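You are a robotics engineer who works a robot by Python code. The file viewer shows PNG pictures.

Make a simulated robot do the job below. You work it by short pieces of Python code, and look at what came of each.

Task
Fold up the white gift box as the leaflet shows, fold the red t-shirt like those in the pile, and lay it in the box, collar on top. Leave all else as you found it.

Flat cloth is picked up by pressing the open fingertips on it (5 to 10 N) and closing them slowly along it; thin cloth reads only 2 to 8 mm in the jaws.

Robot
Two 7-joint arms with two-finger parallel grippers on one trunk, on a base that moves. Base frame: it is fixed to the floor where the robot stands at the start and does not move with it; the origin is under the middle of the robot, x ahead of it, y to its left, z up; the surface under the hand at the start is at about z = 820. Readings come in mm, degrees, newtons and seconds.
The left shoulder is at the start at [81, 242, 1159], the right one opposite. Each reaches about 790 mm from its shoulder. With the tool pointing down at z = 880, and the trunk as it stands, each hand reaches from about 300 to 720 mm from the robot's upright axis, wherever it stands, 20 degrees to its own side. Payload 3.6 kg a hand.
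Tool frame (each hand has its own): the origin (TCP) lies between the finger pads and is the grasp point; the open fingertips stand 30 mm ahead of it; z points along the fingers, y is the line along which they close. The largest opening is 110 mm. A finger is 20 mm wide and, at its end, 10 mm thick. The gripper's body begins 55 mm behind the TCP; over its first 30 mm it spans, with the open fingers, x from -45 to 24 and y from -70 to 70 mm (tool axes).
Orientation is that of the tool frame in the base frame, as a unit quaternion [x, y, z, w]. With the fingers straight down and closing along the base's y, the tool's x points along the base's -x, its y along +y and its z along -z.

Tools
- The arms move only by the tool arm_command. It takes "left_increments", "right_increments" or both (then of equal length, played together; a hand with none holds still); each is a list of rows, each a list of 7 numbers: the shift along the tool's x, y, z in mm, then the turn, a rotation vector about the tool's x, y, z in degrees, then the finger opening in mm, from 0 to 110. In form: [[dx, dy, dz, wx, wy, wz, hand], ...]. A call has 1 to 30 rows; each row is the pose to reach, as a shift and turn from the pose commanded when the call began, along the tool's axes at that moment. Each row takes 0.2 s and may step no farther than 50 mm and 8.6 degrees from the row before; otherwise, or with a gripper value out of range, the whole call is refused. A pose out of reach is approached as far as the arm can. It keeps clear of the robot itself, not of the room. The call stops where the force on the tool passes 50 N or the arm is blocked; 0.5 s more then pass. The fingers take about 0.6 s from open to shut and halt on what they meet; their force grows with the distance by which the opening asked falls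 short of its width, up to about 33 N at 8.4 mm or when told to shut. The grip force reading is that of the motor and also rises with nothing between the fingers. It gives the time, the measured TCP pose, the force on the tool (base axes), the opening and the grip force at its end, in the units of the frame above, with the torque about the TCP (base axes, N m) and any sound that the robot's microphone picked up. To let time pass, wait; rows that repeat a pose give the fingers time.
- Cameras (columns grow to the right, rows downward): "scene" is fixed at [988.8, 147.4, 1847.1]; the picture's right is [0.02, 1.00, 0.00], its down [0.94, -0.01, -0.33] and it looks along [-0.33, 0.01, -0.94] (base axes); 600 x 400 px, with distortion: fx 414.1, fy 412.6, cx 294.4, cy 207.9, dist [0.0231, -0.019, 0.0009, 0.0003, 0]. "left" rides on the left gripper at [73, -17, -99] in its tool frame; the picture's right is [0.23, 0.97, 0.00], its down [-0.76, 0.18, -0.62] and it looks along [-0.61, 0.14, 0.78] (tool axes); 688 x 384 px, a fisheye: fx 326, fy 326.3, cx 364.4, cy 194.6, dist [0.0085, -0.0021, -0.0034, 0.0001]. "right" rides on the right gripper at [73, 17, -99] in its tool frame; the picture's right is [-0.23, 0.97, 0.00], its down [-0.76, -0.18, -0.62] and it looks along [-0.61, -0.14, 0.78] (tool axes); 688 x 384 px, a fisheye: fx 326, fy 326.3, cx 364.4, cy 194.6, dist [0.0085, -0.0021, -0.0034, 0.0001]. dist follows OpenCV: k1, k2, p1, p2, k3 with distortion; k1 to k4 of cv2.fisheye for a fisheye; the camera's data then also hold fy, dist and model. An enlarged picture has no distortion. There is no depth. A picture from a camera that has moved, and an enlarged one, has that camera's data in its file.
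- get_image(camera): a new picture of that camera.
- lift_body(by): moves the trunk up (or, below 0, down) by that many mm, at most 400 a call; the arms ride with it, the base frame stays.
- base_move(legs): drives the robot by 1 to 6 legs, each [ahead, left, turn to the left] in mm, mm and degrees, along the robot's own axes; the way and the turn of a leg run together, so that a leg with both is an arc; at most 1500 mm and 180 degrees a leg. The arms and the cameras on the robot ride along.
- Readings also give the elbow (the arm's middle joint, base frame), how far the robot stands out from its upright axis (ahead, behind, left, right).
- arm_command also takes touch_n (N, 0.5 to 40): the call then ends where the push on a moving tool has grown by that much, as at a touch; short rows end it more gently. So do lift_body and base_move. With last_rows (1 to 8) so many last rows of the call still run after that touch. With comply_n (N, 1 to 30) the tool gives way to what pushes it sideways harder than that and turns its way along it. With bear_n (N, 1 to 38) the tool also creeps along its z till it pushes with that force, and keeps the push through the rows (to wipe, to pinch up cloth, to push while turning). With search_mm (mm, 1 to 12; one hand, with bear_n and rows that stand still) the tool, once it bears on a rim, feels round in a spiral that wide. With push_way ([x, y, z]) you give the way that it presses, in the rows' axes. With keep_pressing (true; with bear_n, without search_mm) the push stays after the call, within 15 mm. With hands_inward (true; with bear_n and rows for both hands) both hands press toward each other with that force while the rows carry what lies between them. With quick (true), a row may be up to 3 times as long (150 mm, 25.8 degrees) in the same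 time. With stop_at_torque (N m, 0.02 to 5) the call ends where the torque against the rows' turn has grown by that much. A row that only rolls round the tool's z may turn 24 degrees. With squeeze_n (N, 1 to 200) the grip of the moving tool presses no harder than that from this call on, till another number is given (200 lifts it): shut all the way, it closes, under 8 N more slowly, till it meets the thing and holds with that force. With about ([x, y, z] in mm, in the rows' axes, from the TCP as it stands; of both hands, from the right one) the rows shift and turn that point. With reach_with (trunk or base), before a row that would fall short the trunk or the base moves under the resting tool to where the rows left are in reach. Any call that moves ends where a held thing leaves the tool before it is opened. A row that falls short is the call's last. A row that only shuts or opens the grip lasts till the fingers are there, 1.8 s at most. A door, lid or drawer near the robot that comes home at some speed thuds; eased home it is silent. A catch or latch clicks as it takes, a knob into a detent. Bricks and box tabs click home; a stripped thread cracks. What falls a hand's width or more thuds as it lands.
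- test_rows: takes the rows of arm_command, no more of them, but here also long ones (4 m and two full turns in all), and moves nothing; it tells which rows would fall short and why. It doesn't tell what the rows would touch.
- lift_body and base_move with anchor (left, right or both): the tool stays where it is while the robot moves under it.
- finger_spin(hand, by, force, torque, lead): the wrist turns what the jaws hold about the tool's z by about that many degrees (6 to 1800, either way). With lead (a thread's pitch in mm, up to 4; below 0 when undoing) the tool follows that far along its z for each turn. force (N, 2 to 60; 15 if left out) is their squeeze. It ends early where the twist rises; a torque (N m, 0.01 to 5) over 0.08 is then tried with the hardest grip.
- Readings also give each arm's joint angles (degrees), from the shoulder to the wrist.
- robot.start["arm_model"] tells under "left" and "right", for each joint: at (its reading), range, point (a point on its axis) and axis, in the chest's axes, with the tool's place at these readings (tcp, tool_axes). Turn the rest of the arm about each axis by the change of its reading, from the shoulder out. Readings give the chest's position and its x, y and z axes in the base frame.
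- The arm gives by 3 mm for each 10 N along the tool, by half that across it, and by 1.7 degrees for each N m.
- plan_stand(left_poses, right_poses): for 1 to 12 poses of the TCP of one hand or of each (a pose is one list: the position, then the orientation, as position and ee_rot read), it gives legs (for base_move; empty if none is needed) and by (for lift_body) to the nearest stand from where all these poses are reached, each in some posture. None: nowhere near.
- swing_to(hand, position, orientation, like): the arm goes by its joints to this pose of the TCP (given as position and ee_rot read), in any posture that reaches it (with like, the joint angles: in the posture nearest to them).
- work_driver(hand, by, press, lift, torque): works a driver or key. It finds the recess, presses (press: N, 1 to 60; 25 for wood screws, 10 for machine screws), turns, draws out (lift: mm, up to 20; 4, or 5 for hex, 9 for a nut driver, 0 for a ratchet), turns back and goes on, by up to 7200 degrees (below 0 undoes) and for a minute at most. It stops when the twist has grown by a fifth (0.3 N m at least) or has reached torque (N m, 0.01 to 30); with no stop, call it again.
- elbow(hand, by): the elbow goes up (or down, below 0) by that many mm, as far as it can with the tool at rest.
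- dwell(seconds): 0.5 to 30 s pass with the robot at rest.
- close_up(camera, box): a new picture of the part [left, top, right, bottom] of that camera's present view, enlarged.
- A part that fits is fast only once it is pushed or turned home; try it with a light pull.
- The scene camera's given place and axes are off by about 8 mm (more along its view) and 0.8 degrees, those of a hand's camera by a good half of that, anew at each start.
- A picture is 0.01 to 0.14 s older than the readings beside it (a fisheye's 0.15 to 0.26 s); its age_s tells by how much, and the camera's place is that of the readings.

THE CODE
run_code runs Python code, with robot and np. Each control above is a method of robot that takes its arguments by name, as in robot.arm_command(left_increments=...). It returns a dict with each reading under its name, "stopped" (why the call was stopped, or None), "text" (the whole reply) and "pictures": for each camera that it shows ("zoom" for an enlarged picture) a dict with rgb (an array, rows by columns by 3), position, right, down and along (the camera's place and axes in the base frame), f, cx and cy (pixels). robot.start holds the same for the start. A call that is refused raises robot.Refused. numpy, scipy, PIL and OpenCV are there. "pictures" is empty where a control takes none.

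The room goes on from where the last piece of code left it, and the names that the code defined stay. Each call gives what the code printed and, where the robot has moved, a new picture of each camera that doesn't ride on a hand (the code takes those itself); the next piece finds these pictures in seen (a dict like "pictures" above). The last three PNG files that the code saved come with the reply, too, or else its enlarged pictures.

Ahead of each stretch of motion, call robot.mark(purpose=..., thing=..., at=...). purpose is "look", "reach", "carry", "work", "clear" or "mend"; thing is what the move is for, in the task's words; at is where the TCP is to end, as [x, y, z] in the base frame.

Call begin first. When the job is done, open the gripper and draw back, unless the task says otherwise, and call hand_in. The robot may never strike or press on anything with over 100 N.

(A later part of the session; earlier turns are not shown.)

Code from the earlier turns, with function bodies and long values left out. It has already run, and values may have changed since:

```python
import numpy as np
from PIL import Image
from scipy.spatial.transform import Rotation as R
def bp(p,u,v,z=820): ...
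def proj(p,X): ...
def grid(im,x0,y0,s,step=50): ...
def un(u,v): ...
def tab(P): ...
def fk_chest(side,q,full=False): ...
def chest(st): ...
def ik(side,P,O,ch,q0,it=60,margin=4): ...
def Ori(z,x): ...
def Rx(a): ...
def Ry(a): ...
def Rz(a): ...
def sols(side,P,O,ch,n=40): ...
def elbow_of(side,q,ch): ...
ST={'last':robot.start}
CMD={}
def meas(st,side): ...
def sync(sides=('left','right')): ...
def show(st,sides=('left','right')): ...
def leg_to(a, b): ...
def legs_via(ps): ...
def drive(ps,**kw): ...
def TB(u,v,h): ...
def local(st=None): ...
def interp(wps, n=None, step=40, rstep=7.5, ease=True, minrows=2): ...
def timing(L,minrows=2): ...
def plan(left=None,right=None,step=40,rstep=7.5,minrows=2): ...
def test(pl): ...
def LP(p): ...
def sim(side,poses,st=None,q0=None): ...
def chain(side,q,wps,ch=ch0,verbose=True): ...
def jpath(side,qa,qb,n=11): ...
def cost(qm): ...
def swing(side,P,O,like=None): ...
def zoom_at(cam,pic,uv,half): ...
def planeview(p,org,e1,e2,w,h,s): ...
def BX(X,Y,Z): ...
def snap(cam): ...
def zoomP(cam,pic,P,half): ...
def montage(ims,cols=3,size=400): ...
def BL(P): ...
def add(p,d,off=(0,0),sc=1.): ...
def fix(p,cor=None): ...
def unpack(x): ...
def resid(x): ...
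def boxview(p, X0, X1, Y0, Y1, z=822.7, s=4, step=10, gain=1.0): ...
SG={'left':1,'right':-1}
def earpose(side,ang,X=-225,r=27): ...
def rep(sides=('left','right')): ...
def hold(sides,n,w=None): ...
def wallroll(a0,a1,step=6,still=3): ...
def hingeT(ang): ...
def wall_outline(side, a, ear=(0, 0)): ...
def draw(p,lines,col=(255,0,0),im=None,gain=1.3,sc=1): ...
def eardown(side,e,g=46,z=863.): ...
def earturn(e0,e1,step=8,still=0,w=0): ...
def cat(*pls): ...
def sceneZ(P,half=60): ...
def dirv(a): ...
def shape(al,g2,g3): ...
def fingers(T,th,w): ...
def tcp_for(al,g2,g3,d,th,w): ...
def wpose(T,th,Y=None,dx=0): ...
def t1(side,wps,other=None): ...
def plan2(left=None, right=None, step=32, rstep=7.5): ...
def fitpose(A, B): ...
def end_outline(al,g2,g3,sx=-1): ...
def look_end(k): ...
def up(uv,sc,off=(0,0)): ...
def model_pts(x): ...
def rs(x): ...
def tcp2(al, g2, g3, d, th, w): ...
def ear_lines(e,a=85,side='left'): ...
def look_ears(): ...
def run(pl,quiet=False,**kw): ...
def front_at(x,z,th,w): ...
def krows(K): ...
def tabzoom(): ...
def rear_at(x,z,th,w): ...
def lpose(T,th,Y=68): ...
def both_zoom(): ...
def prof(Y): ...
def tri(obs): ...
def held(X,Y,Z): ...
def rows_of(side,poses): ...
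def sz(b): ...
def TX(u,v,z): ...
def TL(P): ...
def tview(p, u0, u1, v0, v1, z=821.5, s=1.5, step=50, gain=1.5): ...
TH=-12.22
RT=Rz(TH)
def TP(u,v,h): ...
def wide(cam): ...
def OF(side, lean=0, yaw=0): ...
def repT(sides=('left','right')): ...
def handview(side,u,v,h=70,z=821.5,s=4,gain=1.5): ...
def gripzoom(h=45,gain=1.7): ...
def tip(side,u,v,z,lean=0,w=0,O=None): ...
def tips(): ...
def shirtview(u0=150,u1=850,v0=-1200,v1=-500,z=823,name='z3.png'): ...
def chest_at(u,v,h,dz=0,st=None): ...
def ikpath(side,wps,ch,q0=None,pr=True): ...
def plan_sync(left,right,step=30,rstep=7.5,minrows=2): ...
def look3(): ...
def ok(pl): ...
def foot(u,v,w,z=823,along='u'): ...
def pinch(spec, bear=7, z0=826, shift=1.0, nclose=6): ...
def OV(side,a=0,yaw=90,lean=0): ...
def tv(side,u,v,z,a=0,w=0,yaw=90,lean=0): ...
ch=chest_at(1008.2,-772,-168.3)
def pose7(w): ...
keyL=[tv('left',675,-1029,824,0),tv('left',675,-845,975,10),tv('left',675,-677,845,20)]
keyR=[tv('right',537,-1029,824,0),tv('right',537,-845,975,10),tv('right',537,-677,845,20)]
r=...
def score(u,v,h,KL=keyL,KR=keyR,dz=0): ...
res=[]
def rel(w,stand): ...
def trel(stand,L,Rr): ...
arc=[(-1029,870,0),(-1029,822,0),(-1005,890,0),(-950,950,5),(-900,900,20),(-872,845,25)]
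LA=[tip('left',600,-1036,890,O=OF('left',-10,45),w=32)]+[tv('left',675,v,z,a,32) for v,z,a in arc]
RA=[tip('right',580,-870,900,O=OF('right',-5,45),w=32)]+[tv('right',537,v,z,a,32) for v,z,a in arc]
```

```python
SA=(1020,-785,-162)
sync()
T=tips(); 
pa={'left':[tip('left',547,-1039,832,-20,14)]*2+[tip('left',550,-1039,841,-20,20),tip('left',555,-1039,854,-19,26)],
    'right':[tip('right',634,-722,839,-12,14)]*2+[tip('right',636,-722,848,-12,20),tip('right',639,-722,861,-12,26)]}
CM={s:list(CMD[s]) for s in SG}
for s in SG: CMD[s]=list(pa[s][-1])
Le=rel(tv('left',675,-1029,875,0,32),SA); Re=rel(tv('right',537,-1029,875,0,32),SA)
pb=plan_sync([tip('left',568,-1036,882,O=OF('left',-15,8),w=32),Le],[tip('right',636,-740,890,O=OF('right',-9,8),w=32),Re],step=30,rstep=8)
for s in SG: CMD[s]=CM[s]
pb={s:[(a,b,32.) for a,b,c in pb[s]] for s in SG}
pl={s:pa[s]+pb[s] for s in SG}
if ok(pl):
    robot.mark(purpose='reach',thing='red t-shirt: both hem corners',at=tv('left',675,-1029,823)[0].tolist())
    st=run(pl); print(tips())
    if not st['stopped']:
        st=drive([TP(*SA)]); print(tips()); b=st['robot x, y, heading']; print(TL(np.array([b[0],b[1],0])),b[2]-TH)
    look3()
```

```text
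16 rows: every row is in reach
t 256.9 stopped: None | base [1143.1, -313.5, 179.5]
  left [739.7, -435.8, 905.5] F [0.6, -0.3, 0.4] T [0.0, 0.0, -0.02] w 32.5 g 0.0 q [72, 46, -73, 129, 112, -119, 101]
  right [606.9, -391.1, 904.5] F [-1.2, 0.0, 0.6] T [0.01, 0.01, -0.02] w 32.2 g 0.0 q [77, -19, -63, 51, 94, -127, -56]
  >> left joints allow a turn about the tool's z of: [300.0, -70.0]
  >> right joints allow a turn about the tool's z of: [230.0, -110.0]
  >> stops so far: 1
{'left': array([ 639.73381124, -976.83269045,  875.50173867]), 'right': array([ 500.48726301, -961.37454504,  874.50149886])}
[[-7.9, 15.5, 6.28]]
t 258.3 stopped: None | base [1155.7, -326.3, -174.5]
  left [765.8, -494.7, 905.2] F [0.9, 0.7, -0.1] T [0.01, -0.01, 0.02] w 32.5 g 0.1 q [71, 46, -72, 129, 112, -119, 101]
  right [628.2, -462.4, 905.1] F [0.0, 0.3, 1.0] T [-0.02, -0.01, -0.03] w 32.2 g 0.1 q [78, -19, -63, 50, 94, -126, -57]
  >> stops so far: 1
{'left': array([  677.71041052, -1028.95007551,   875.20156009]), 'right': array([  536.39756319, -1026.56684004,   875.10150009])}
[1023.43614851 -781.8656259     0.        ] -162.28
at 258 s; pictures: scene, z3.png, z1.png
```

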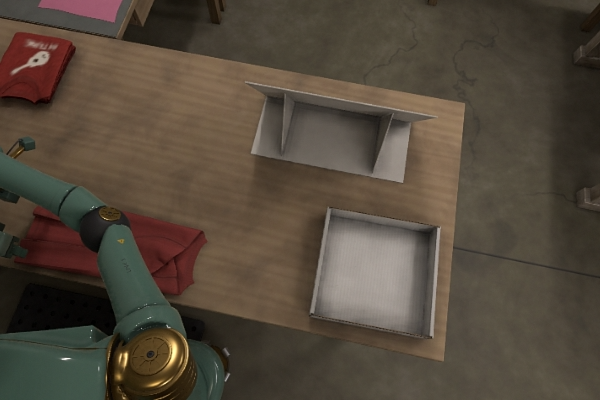

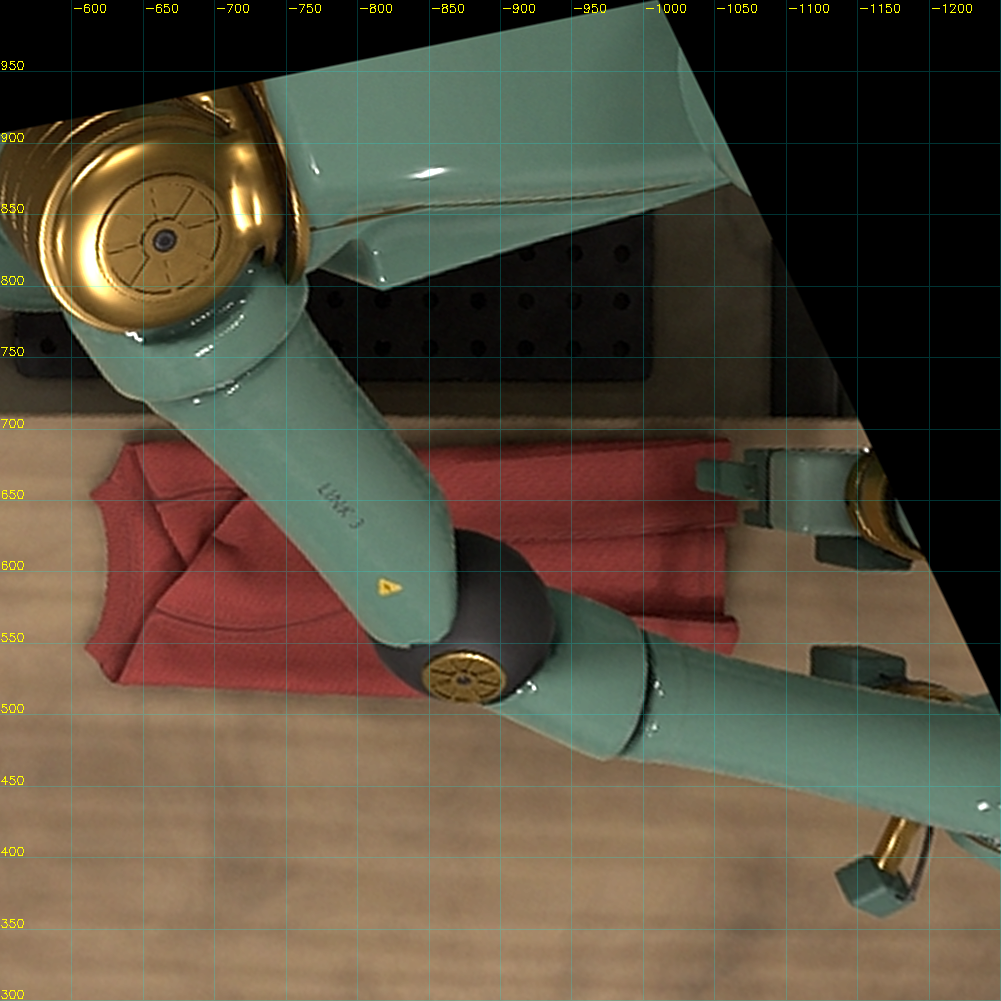

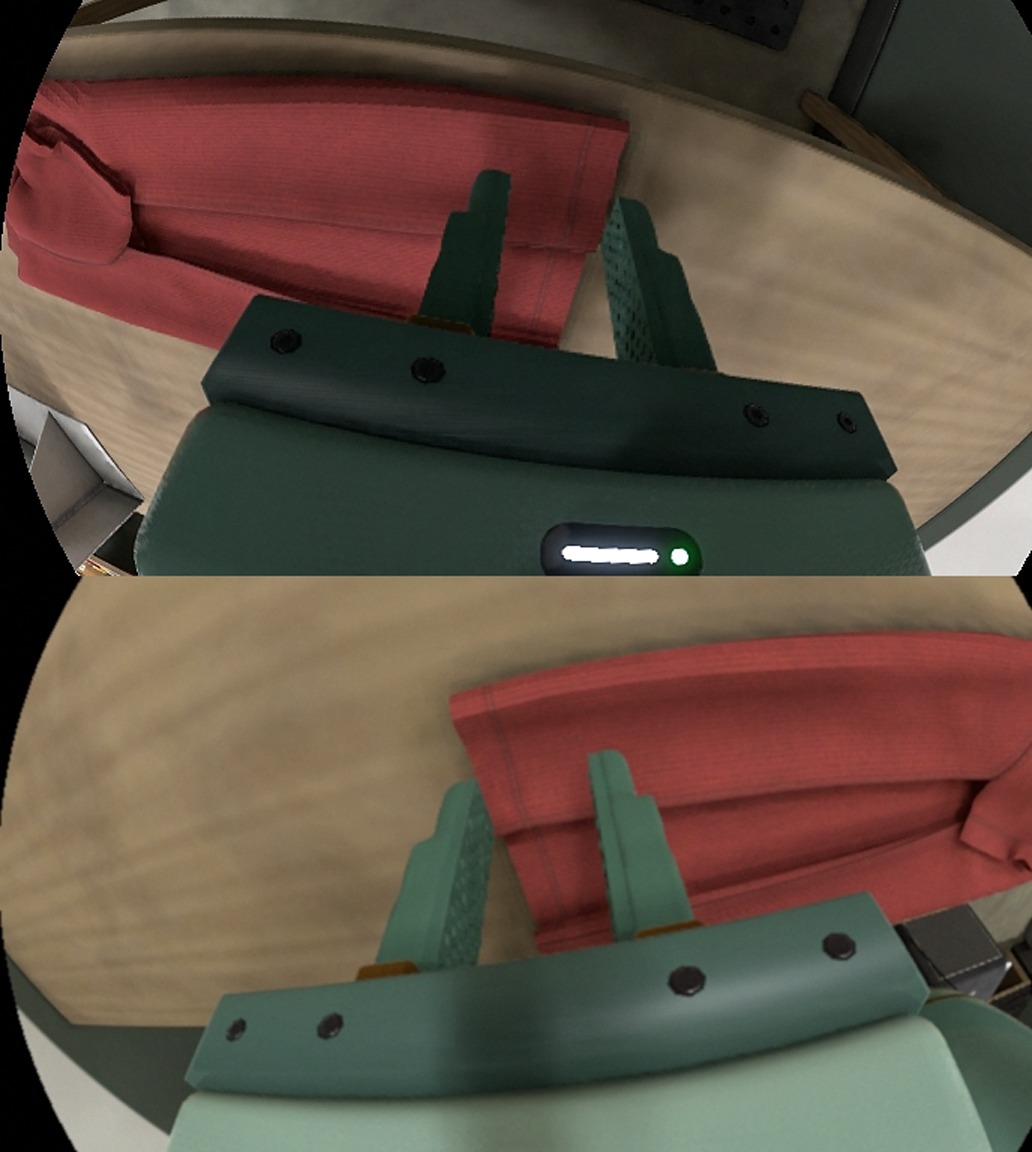

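```python
pL=snap('left'); pR=snap('right')
print('near corner',TL(bp(fix(pL),419,82,826)),'near flap edge',TL(bp(fix(pL),399,166,827)),'base hem',TL(bp(fix(pL),385,195,823)))
print('far corner',TL(bp(fix(pR),301,80,826)),'far flap edge',TL(bp(fix(pR),332,172,828)),'base hem',TL(bp(fix(pR),347,210,823)))
a=draw(pL,foot(673,-1028,34,z=825,along='v'),col=(255,255,0),gain=1.7,sc=1.5); b=draw(pR,foot(539,-1028,34,z=825,along='v'),col=(255,255,0),gain=1.7,sc=1.5)
Image.fromarray(np.vstack([a,b])).save('z1.png')
z=zoomP('left',pL,TX(620,-760,830),75); z2=zoomP('right',pR,TX(600,-790,830),75)
Image.fromarray(np.hstack([np.clip(x['rgb']*1.8,0,255).astype(np.uint8) for x in (z,z2)])).save('z2.png')
```

```text
near corner [  696.04271276 -1052.95255808   826.        ] near flap edge [  635.1240352  -1057.57060827   827.        ] base hem [  604.98355802 -1055.7502032    823.        ]
far corner [  514.33671092 -1056.91327388   826.        ] far flap edge [  578.86092367 -1057.30625695   828.        ] base hem [  617.05122824 -1057.89601545   823.        ]
at 258 s; pictures: z1.png, z2.png
```

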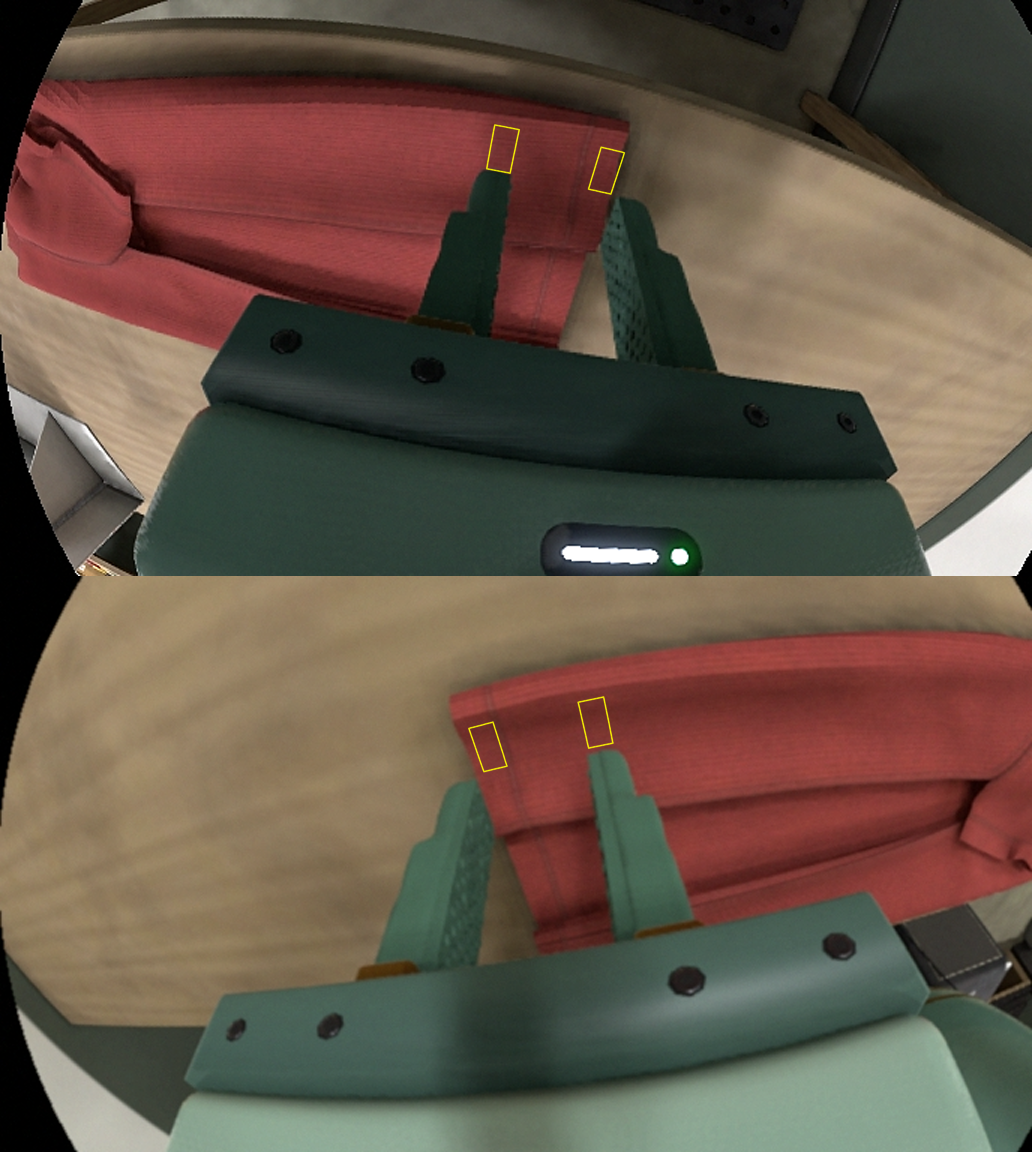

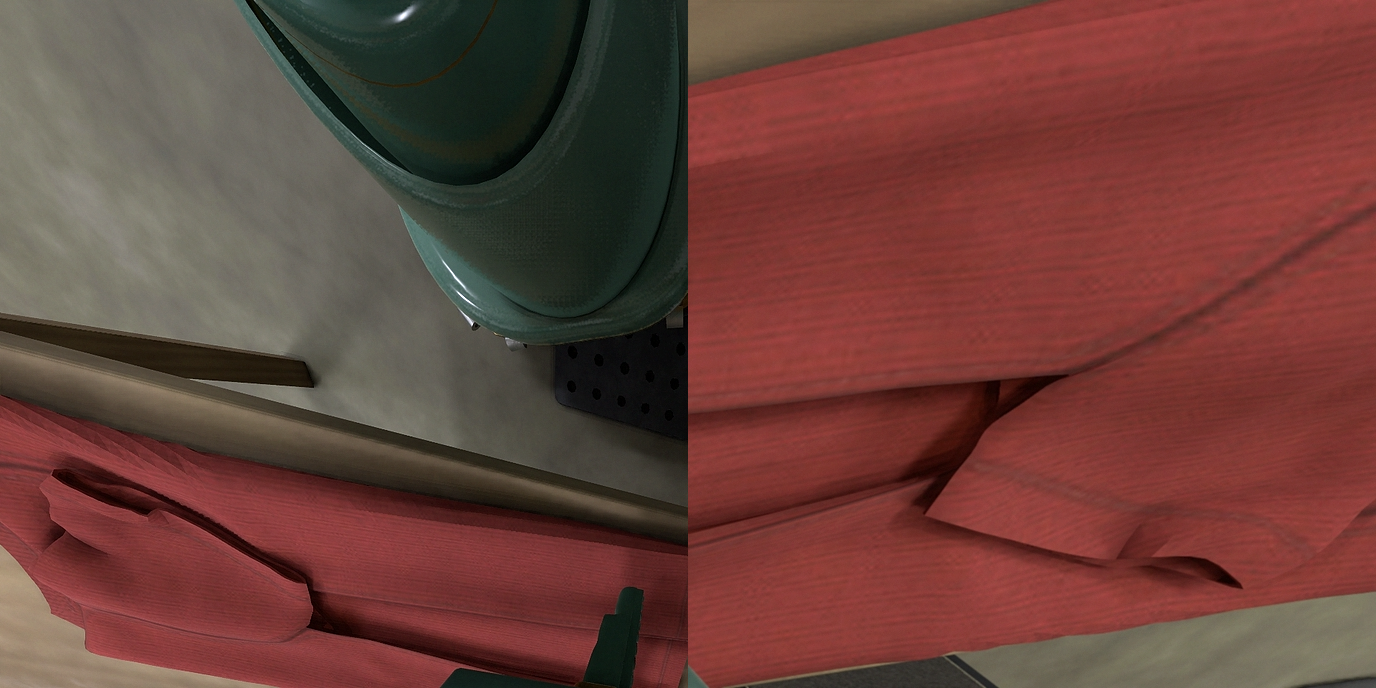

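```python
sync()
st=pinch({'left':(673,-1027,36,OV('left'),(0,1,0)),'right':(538,-1029,36,OV('right'),(0,1,0))},bear=8,z0=828,nclose=7)
gripzoom(h=80,gain=2.0)
```

```text
resync left err 3.6 0.4
  resync right err 4.3 0.8
{'left': array([  672.03562537, -1024.95308638,   825.20078039]), 'right': array([  538.81764717, -1028.22458308,   824.00312077])}
   left table [  672.2 -1024.8   855.2] cmd [  672.2 -1024.8   855.2] rot err [ 0. -0. -0.] F [ 0.1 -0.4  2.7] w 35.7 g 0.0 elbow [  882. -1286.  1019.]
   right table [  539.2 -1027.9   854. ] cmd [  539.2 -1027.9   854. ] rot err [-0.  0. -0.] F [-0.   0.2  2.7] w 36.3 g 0.1 elbow [ 661. -782. 1042.]
  resync left err 1.9 0.4
  resync right err 1.1 0.2
t 267.5 stopped: None | base [1155.7, -326.2, -174.6]
  left [765.6, -475.2, 854.9] F [-0.7, -0.3, 8.8] T [-0.03, 0.05, 0.02] w 6.7 g 6.3 q [65, 41, -76, 124, 101, -116, 99]
  right [633.7, -448.8, 855.1] F [-0.2, -1.2, 6.0] T [-0.05, 0.06, 0.02] w 8.3 g 10.4 q [72, -16, -65, 53, 87, -120, -61]
  >> left joints allow a turn about the tool's z of: [290.0, -70.0]
  >> right joints allow a turn about the tool's z of: [240.0, -100.0]
  >> stops so far: 1
{'left': array([  673.35271502, -1010.17917206,   824.9027001 ]), 'right': array([  538.79400206, -1012.303153  ,   825.10348159])}
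   left table [  673.7 -1010.    854.9] cmd [  673.7 -1010.    854.9] rot err [0. 0. 0.] F [-0.7 -0.3  7.9] w 6.7 g 6.3 elbow [  868. -1278.  1020.]
   right table [  539.2 -1012.1   855.1] cmd [  539.2 -1012.1   855.1] rot err [ 0. -0. -0.] F [ 0.4 -0.9  8.1] w 8.3 g 10.4 elbow [ 651. -763. 1032.]
at 268 s; pictures: scene, z1.png
```

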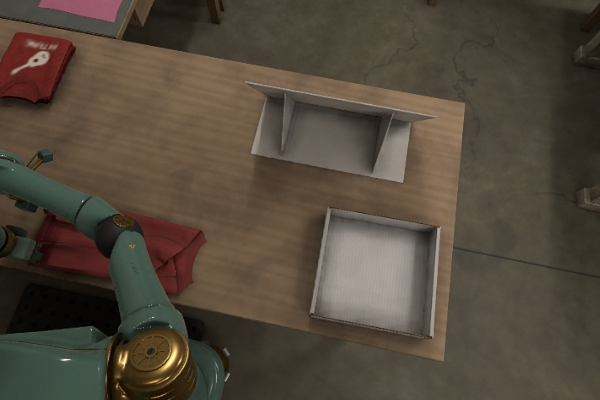

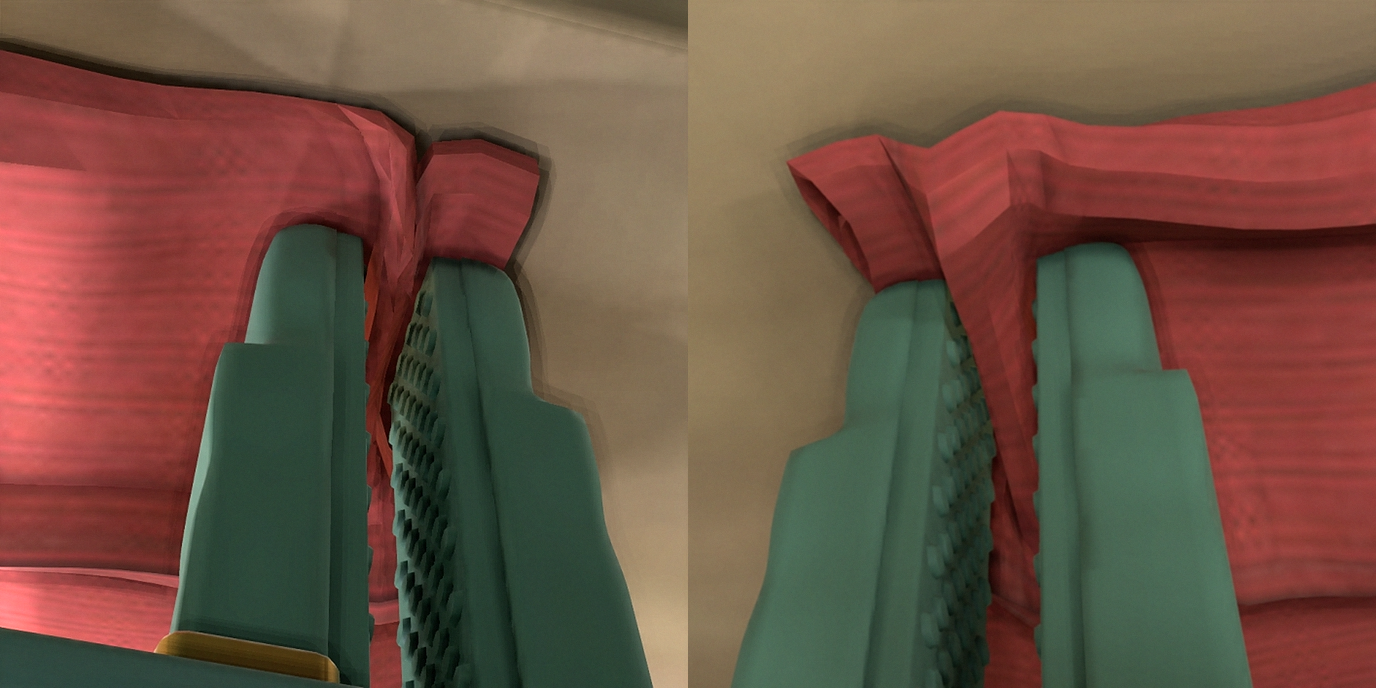

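```python
b=ST['last']['robot x, y, heading']; A=TL(np.array([b[0],b[1],0])); SB=(A[0],A[1]+180,b[2]-TH)
arc=[(-1006,845,0),(-995,885,0),(-970,925,2),(-934,958,6)]
pl=plan_sync([tv('left',673.5,v,z,a) for v,z,a in arc],[tv('right',539,v-2,z,a) for v,z,a in arc],step=24)
arc2=[(-754,958,6),(-715,925,15),(-690,882,22),(-678,845,25)]
print(trel(SB,[tv('left',673.5,v,z,a) for v,z,a in arc2],[tv('right',539,v,z,a) for v,z,a in arc2]))
print(trel(SB,[tv('left',673.5,-810,z,0) for z in (900,825)],[tv('right',539,-810,z,0) for z in (900,825)]))
if ok(pl):
    robot.mark(purpose='work',thing='red t-shirt: fold the hem up to the shoulders',at=tv('left',673.5,-678,845,25)[0].tolist())
    st=run(pl); print(tips()); look3()
```

```text
every row is in reach
every row is in reach
8 rows: every row is in reach
t 270.2 stopped: None | base [1155.7, -326.2, -174.6]
  left [781.2, -397.8, 984.1] F [-0.7, 0.1, 0.2] T [0.0, 0.04, 0.01] w 6.3 g 5.9 q [97, 25, -84, 126, 132, -124, 126]
  right [649.7, -372.2, 986.3] F [0.8, -0.5, -0.4] T [0.01, -0.01, 0.0] w 7.8 g 9.2 q [84, 4, -66, 87, 122, -138, -34]
  >> left joints allow a turn about the tool's z of: [320.0, -110.0]
  >> right joints allow a turn about the tool's z of: [270.0, -140.0]
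  >> stops so far: 1
{'left': array([ 672.94407946, -933.98732397,  954.25018631]), 'right': array([ 538.80492041, -936.76129554,  956.44428297])}
at 270 s; pictures: scene, z3.png, z1.png
```

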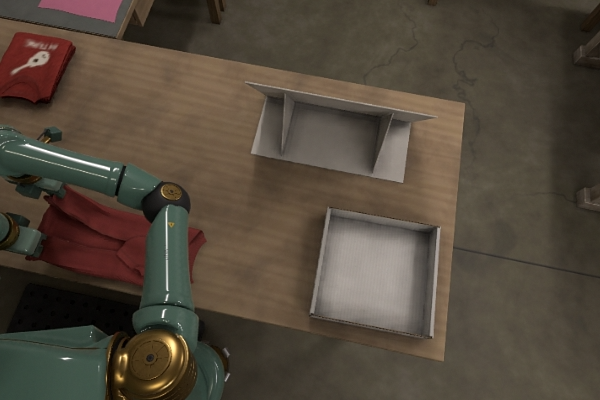

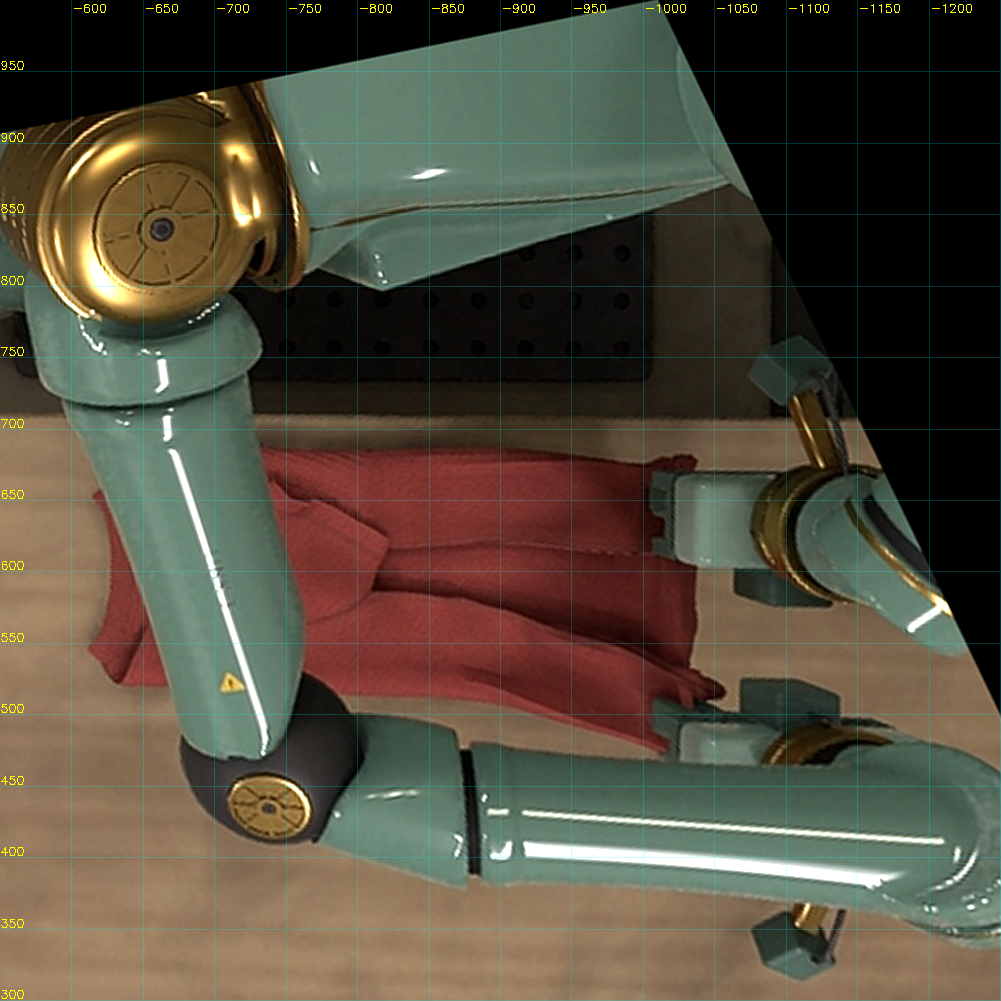

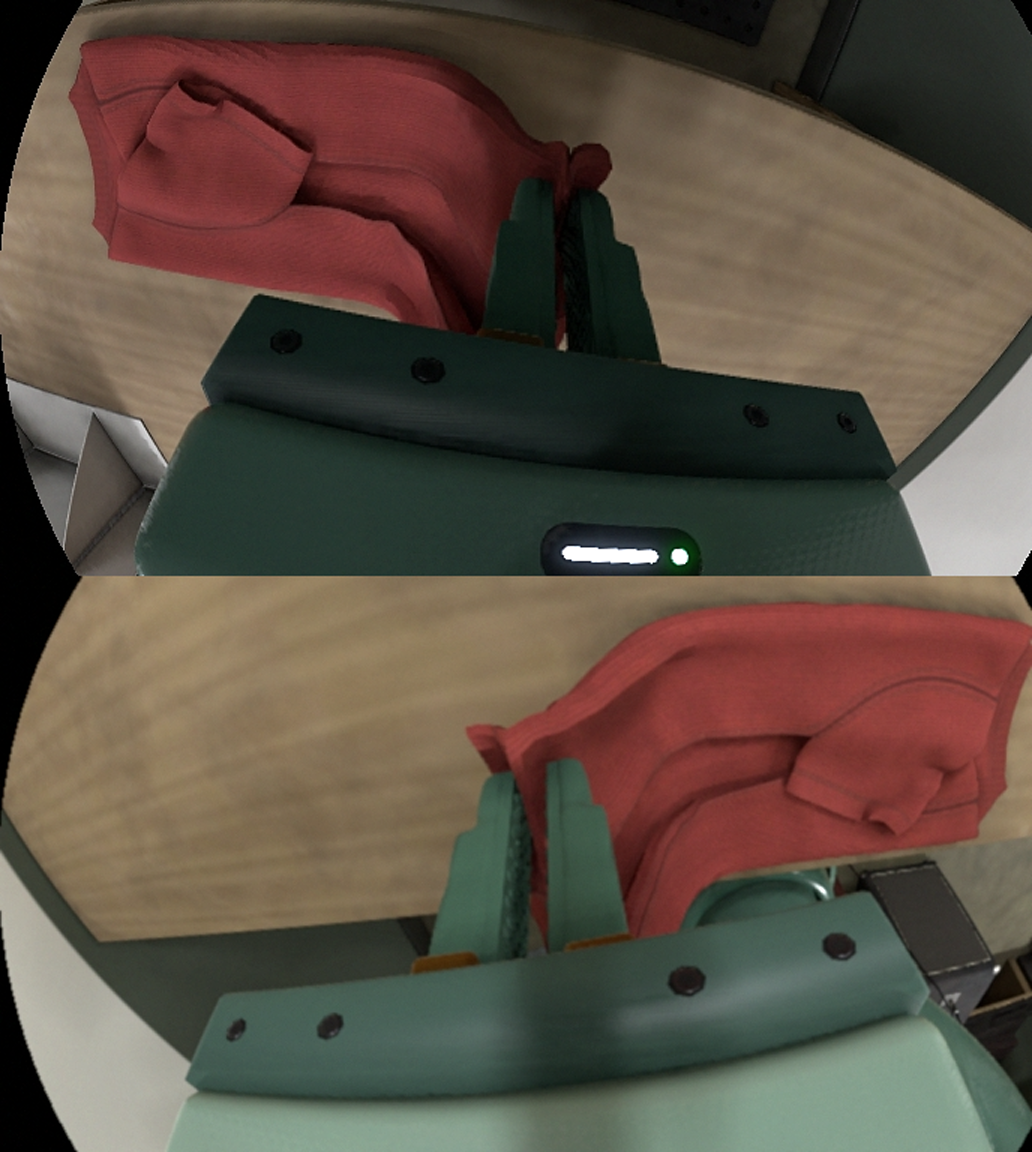

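```python
st=drive([TP(*SB)]); print(tips()); b=st['robot x, y, heading']; print(TL(np.array([b[0],b[1],0])),b[2]-TH); look3()
```

```text
[[-54.486467753995015, -171.55531128966217, 0.0]]
t 272.5 stopped: None | base [1189.5, -148.3, -174.2]
  left [823.3, -225.2, 985.2] F [-0.2, -0.7, -1.0] T [0.0, 0.01, 0.02] w 6.3 g 5.6 q [94, 25, -83, 118, 131, -125, 119]
  right [690.5, -200.1, 986.0] F [0.1, 0.2, -0.1] T [0.03, -0.01, 0.0] w 7.8 g 9.2 q [81, 0, -61, 74, 116, -138, -44]
  >> stops so far: 1
{'left': array([ 677.34775629, -756.65038559,  955.37560923]), 'right': array([ 542.20569475, -760.04959377,  956.15654943])}
[1018.79376846 -600.74442806    0.        ] -161.98
at 272 s; pictures: scene, z3.png, z1.png
```

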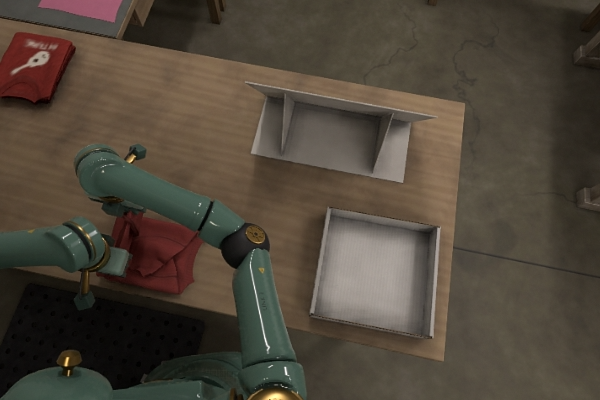

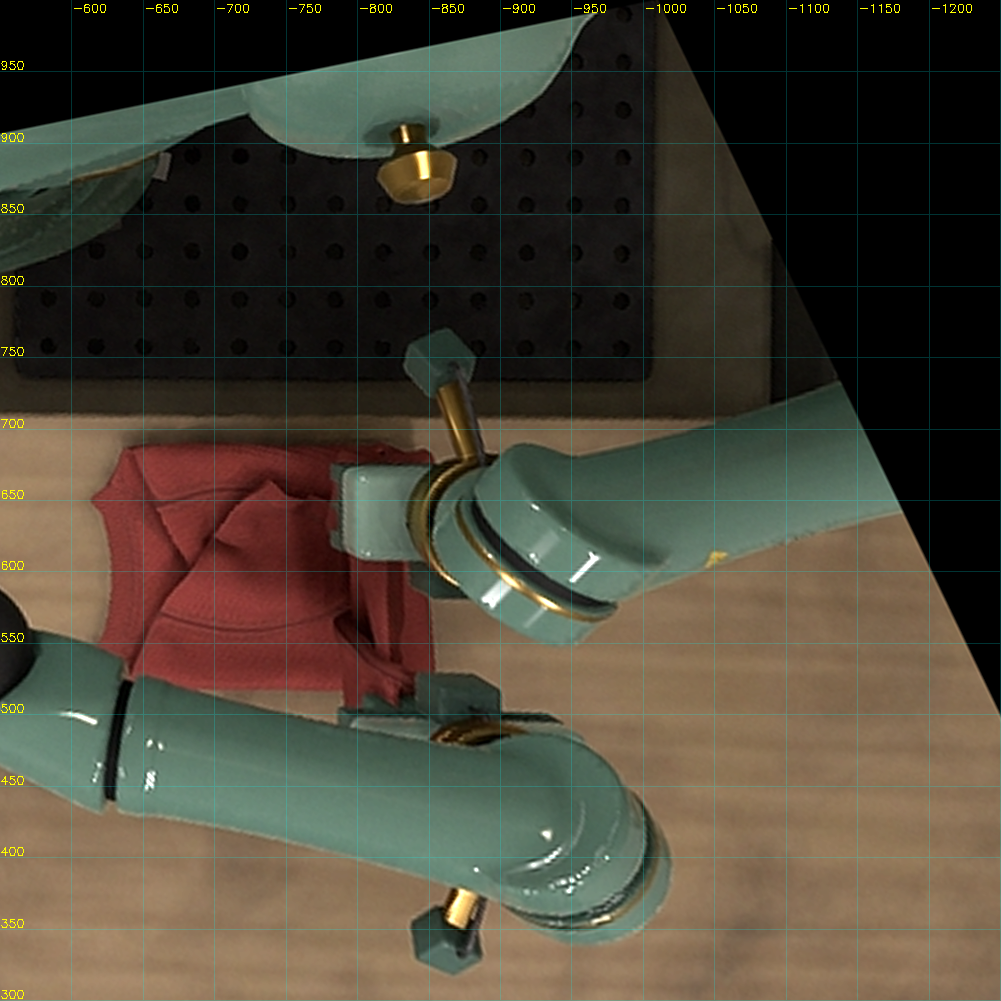

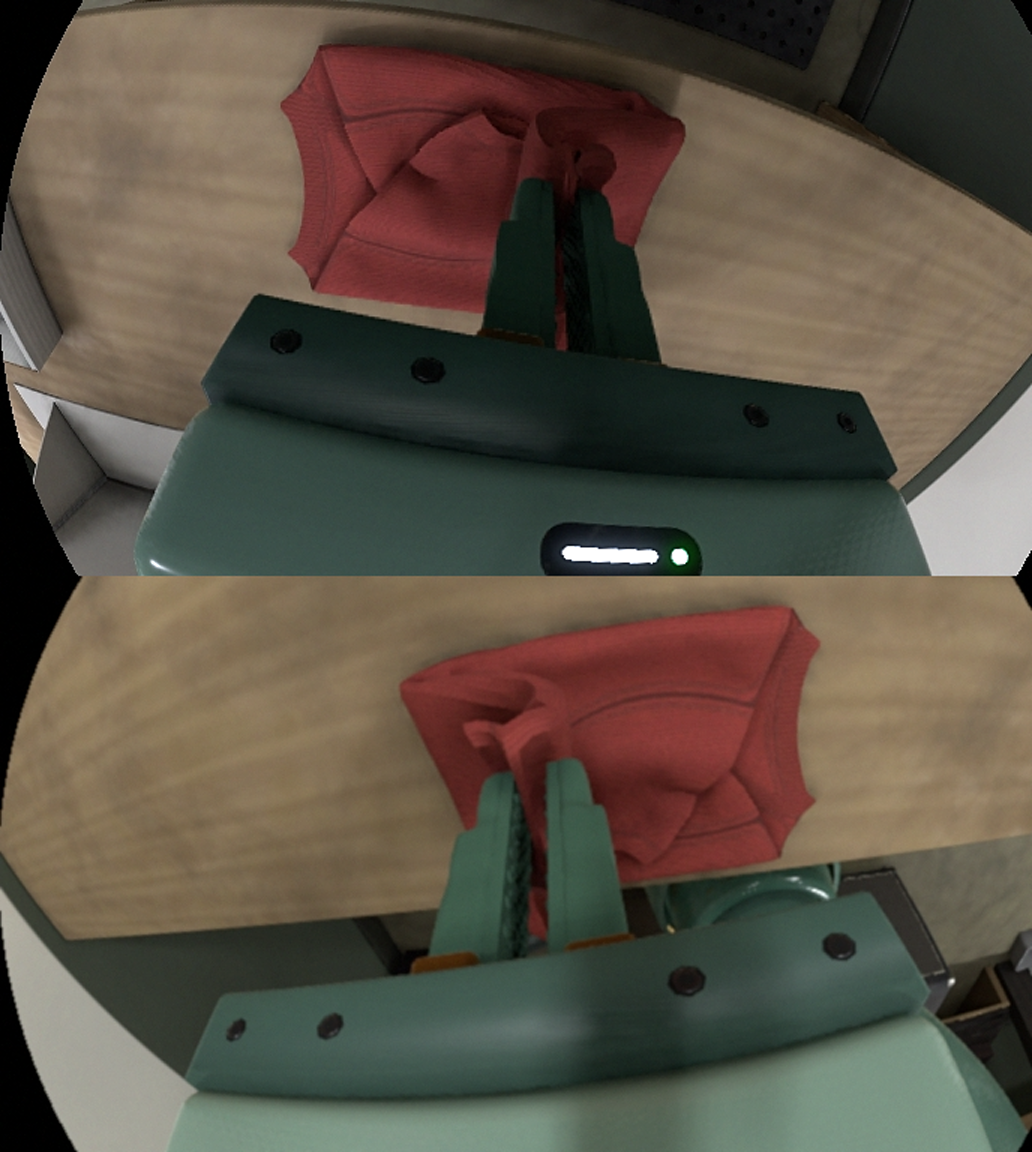

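```python
arc2=[(-718,925,14),(-692,882,21),(-680,843,25)]
pl=plan_sync([tv('left',673.5,v,z,a) for v,z,a in arc2],[tv('right',539,v+1,z,a) for v,z,a in arc2],step=20)
if ok(pl):
    st=run(pl); print(tips()); repT(); look3()
    a=tview(wide('left'),490,720,-880,-590,z=830,s=3,step=10,gain=2.0); b=tview(wide('right'),490,720,-880,-590,z=830,s=3,step=10,gain=2.0)
    Image.fromarray(np.hstack([a,b])).save('z2.png')
```

```text
9 rows: every row is in reach
t 275.4 stopped: None | base [1189.5, -148.4, -174.2]
  left [836.2, -143.4, 866.2] F [0.7, 1.2, 1.2] T [-0.05, -0.01, 0.0] w 6.2 g 5.5 q [90, -3, -104, 98, 122, -127, 131]
  right [704.6, -107.3, 869.6] F [1.1, -0.7, 0.4] T [0.01, 0.0, 0.02] w 7.6 g 8.0 q [47, 17, -41, 101, 88, -117, -72]
  >> left joints allow a turn about the tool's z of: [330.0, -60.0]
  >> right joints allow a turn about the tool's z of: [240.0, -100.0]
  >> stops so far: 1
{'left': array([ 672.38833324, -683.68876504,  839.13993008]), 'right': array([ 536.11820236, -675.93688083,  842.38675649])}
   left table [ 672.5 -670.7  866.2] cmd [ 673.5 -667.3  870.2] rot err [-0.6  0.2  0.1] F [0.4 1.3 1.2] w 6.2 g 5.5 elbow [ 715. -911. 1096.]
   right table [ 536.2 -663.3  869.6] cmd [ 539.  -666.3  870.2] rot err [0.1 0.3 0.3] F [ 1.2 -0.5  0.4] w 7.6 g 8.0 elbow [ 657. -388.  930.]
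at 275 s; pictures: scene, z3.png, z1.png, z2.png
```

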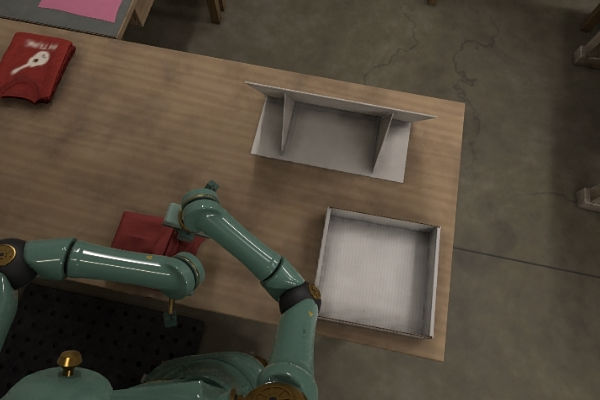

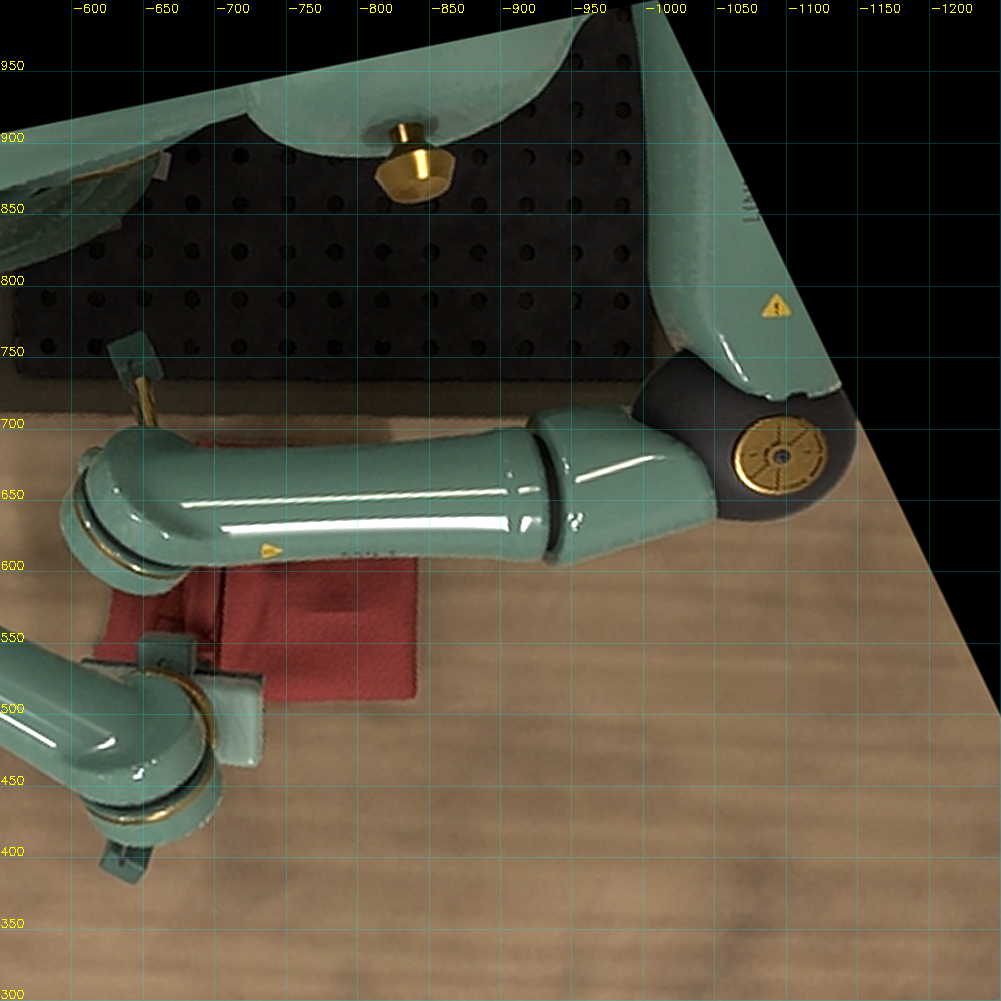

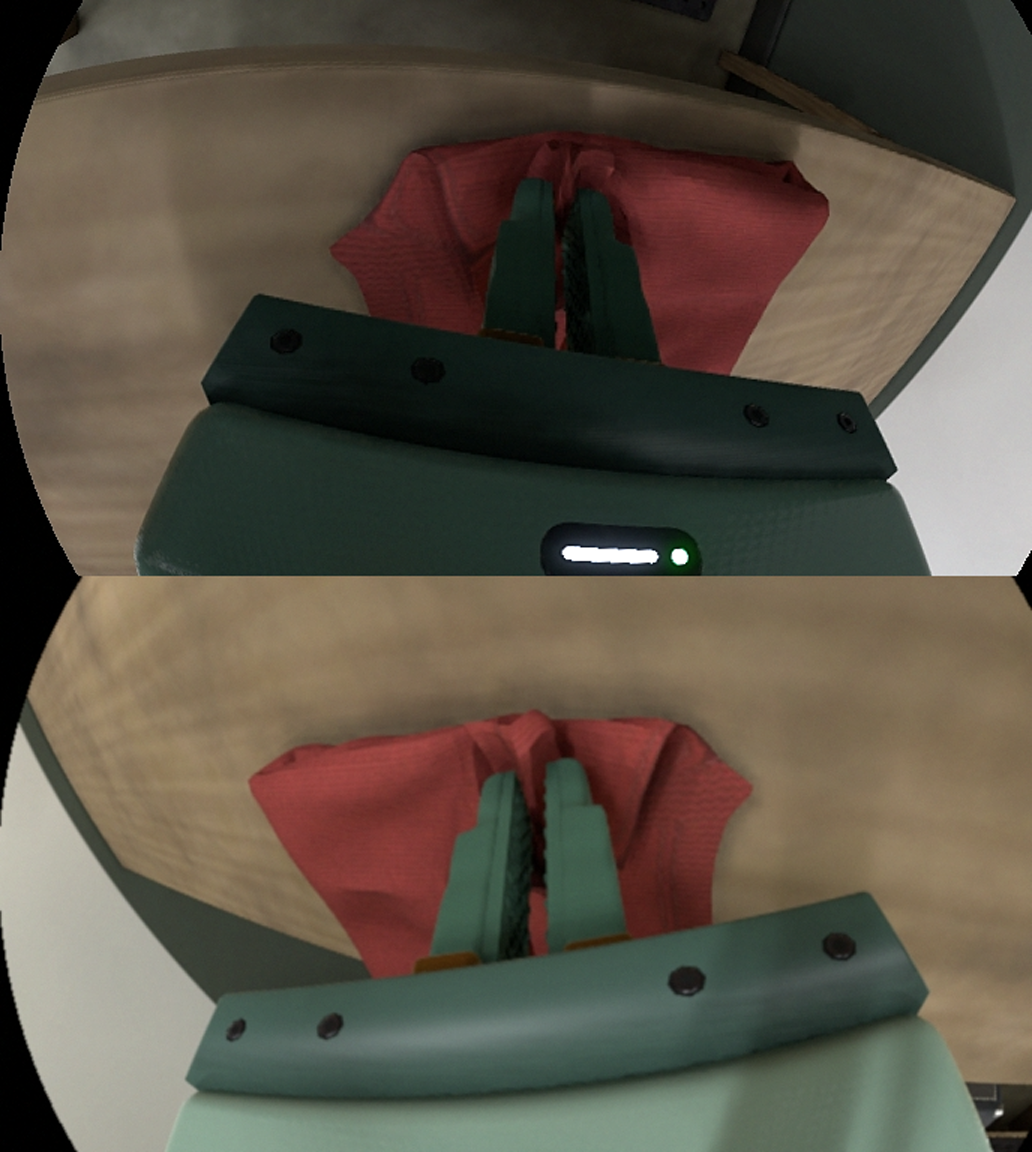

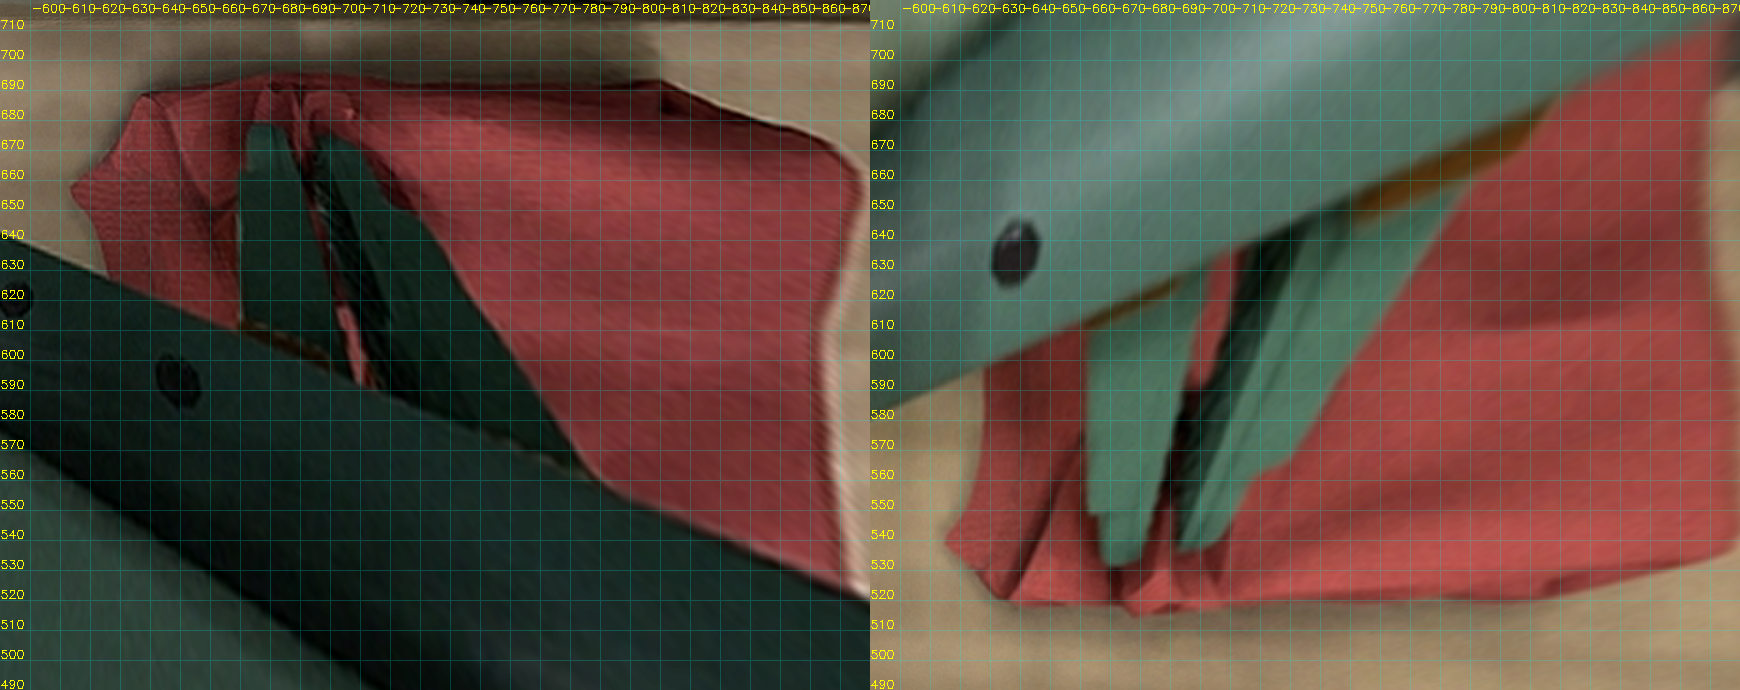

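```python
sync()
for a in (0,-8,-14,-22):
    L=[tv('left',673,-700,880,15,30),tv('left',671,-822,875,a/2,36),tv('left',671,-822,826,a,36)]
    Rr=[tv('right',537,-700,880,15,30),tv('right',540,-822,875,a/2,36),tv('right',540,-822,826,a,36)]
    print(a,robot.test_rows(left_increments=rows_of('left',L),right_increments=rows_of('right',Rr))['text'][:300])
z2=sceneZ(TX(560,-800,830),25); Image.fromarray(tview(z2,490,640,-880,-680,z=832,s=5,step=10,gain=2.2)).save('z2.png')
pL=snap('left'); pR=snap('right')
Image.fromarray(np.hstack([np.clip(x['rgb']*2.0,0,255).astype(np.uint8) for x in (zoomP('left',pL,TX(680,-825,830),40),zoomP('right',pR,TX(525,-825,830),40))])).save('z1.png')
```

```text
0 every row is in reach
-8 every row is in reach
-14 every row is in reach
-22 right hand would fall short: row 3 (row 3: joint 2 at its end (1 is at the shoulder); short by 26.0 mm and 6.0 degrees; the last pose is in reach with the trunk moved by -200.0 mm; with reach_with the robot looks for a place from which the rows are in reach)
at 275 s; pictures: scene, z2.png, z1.png
```

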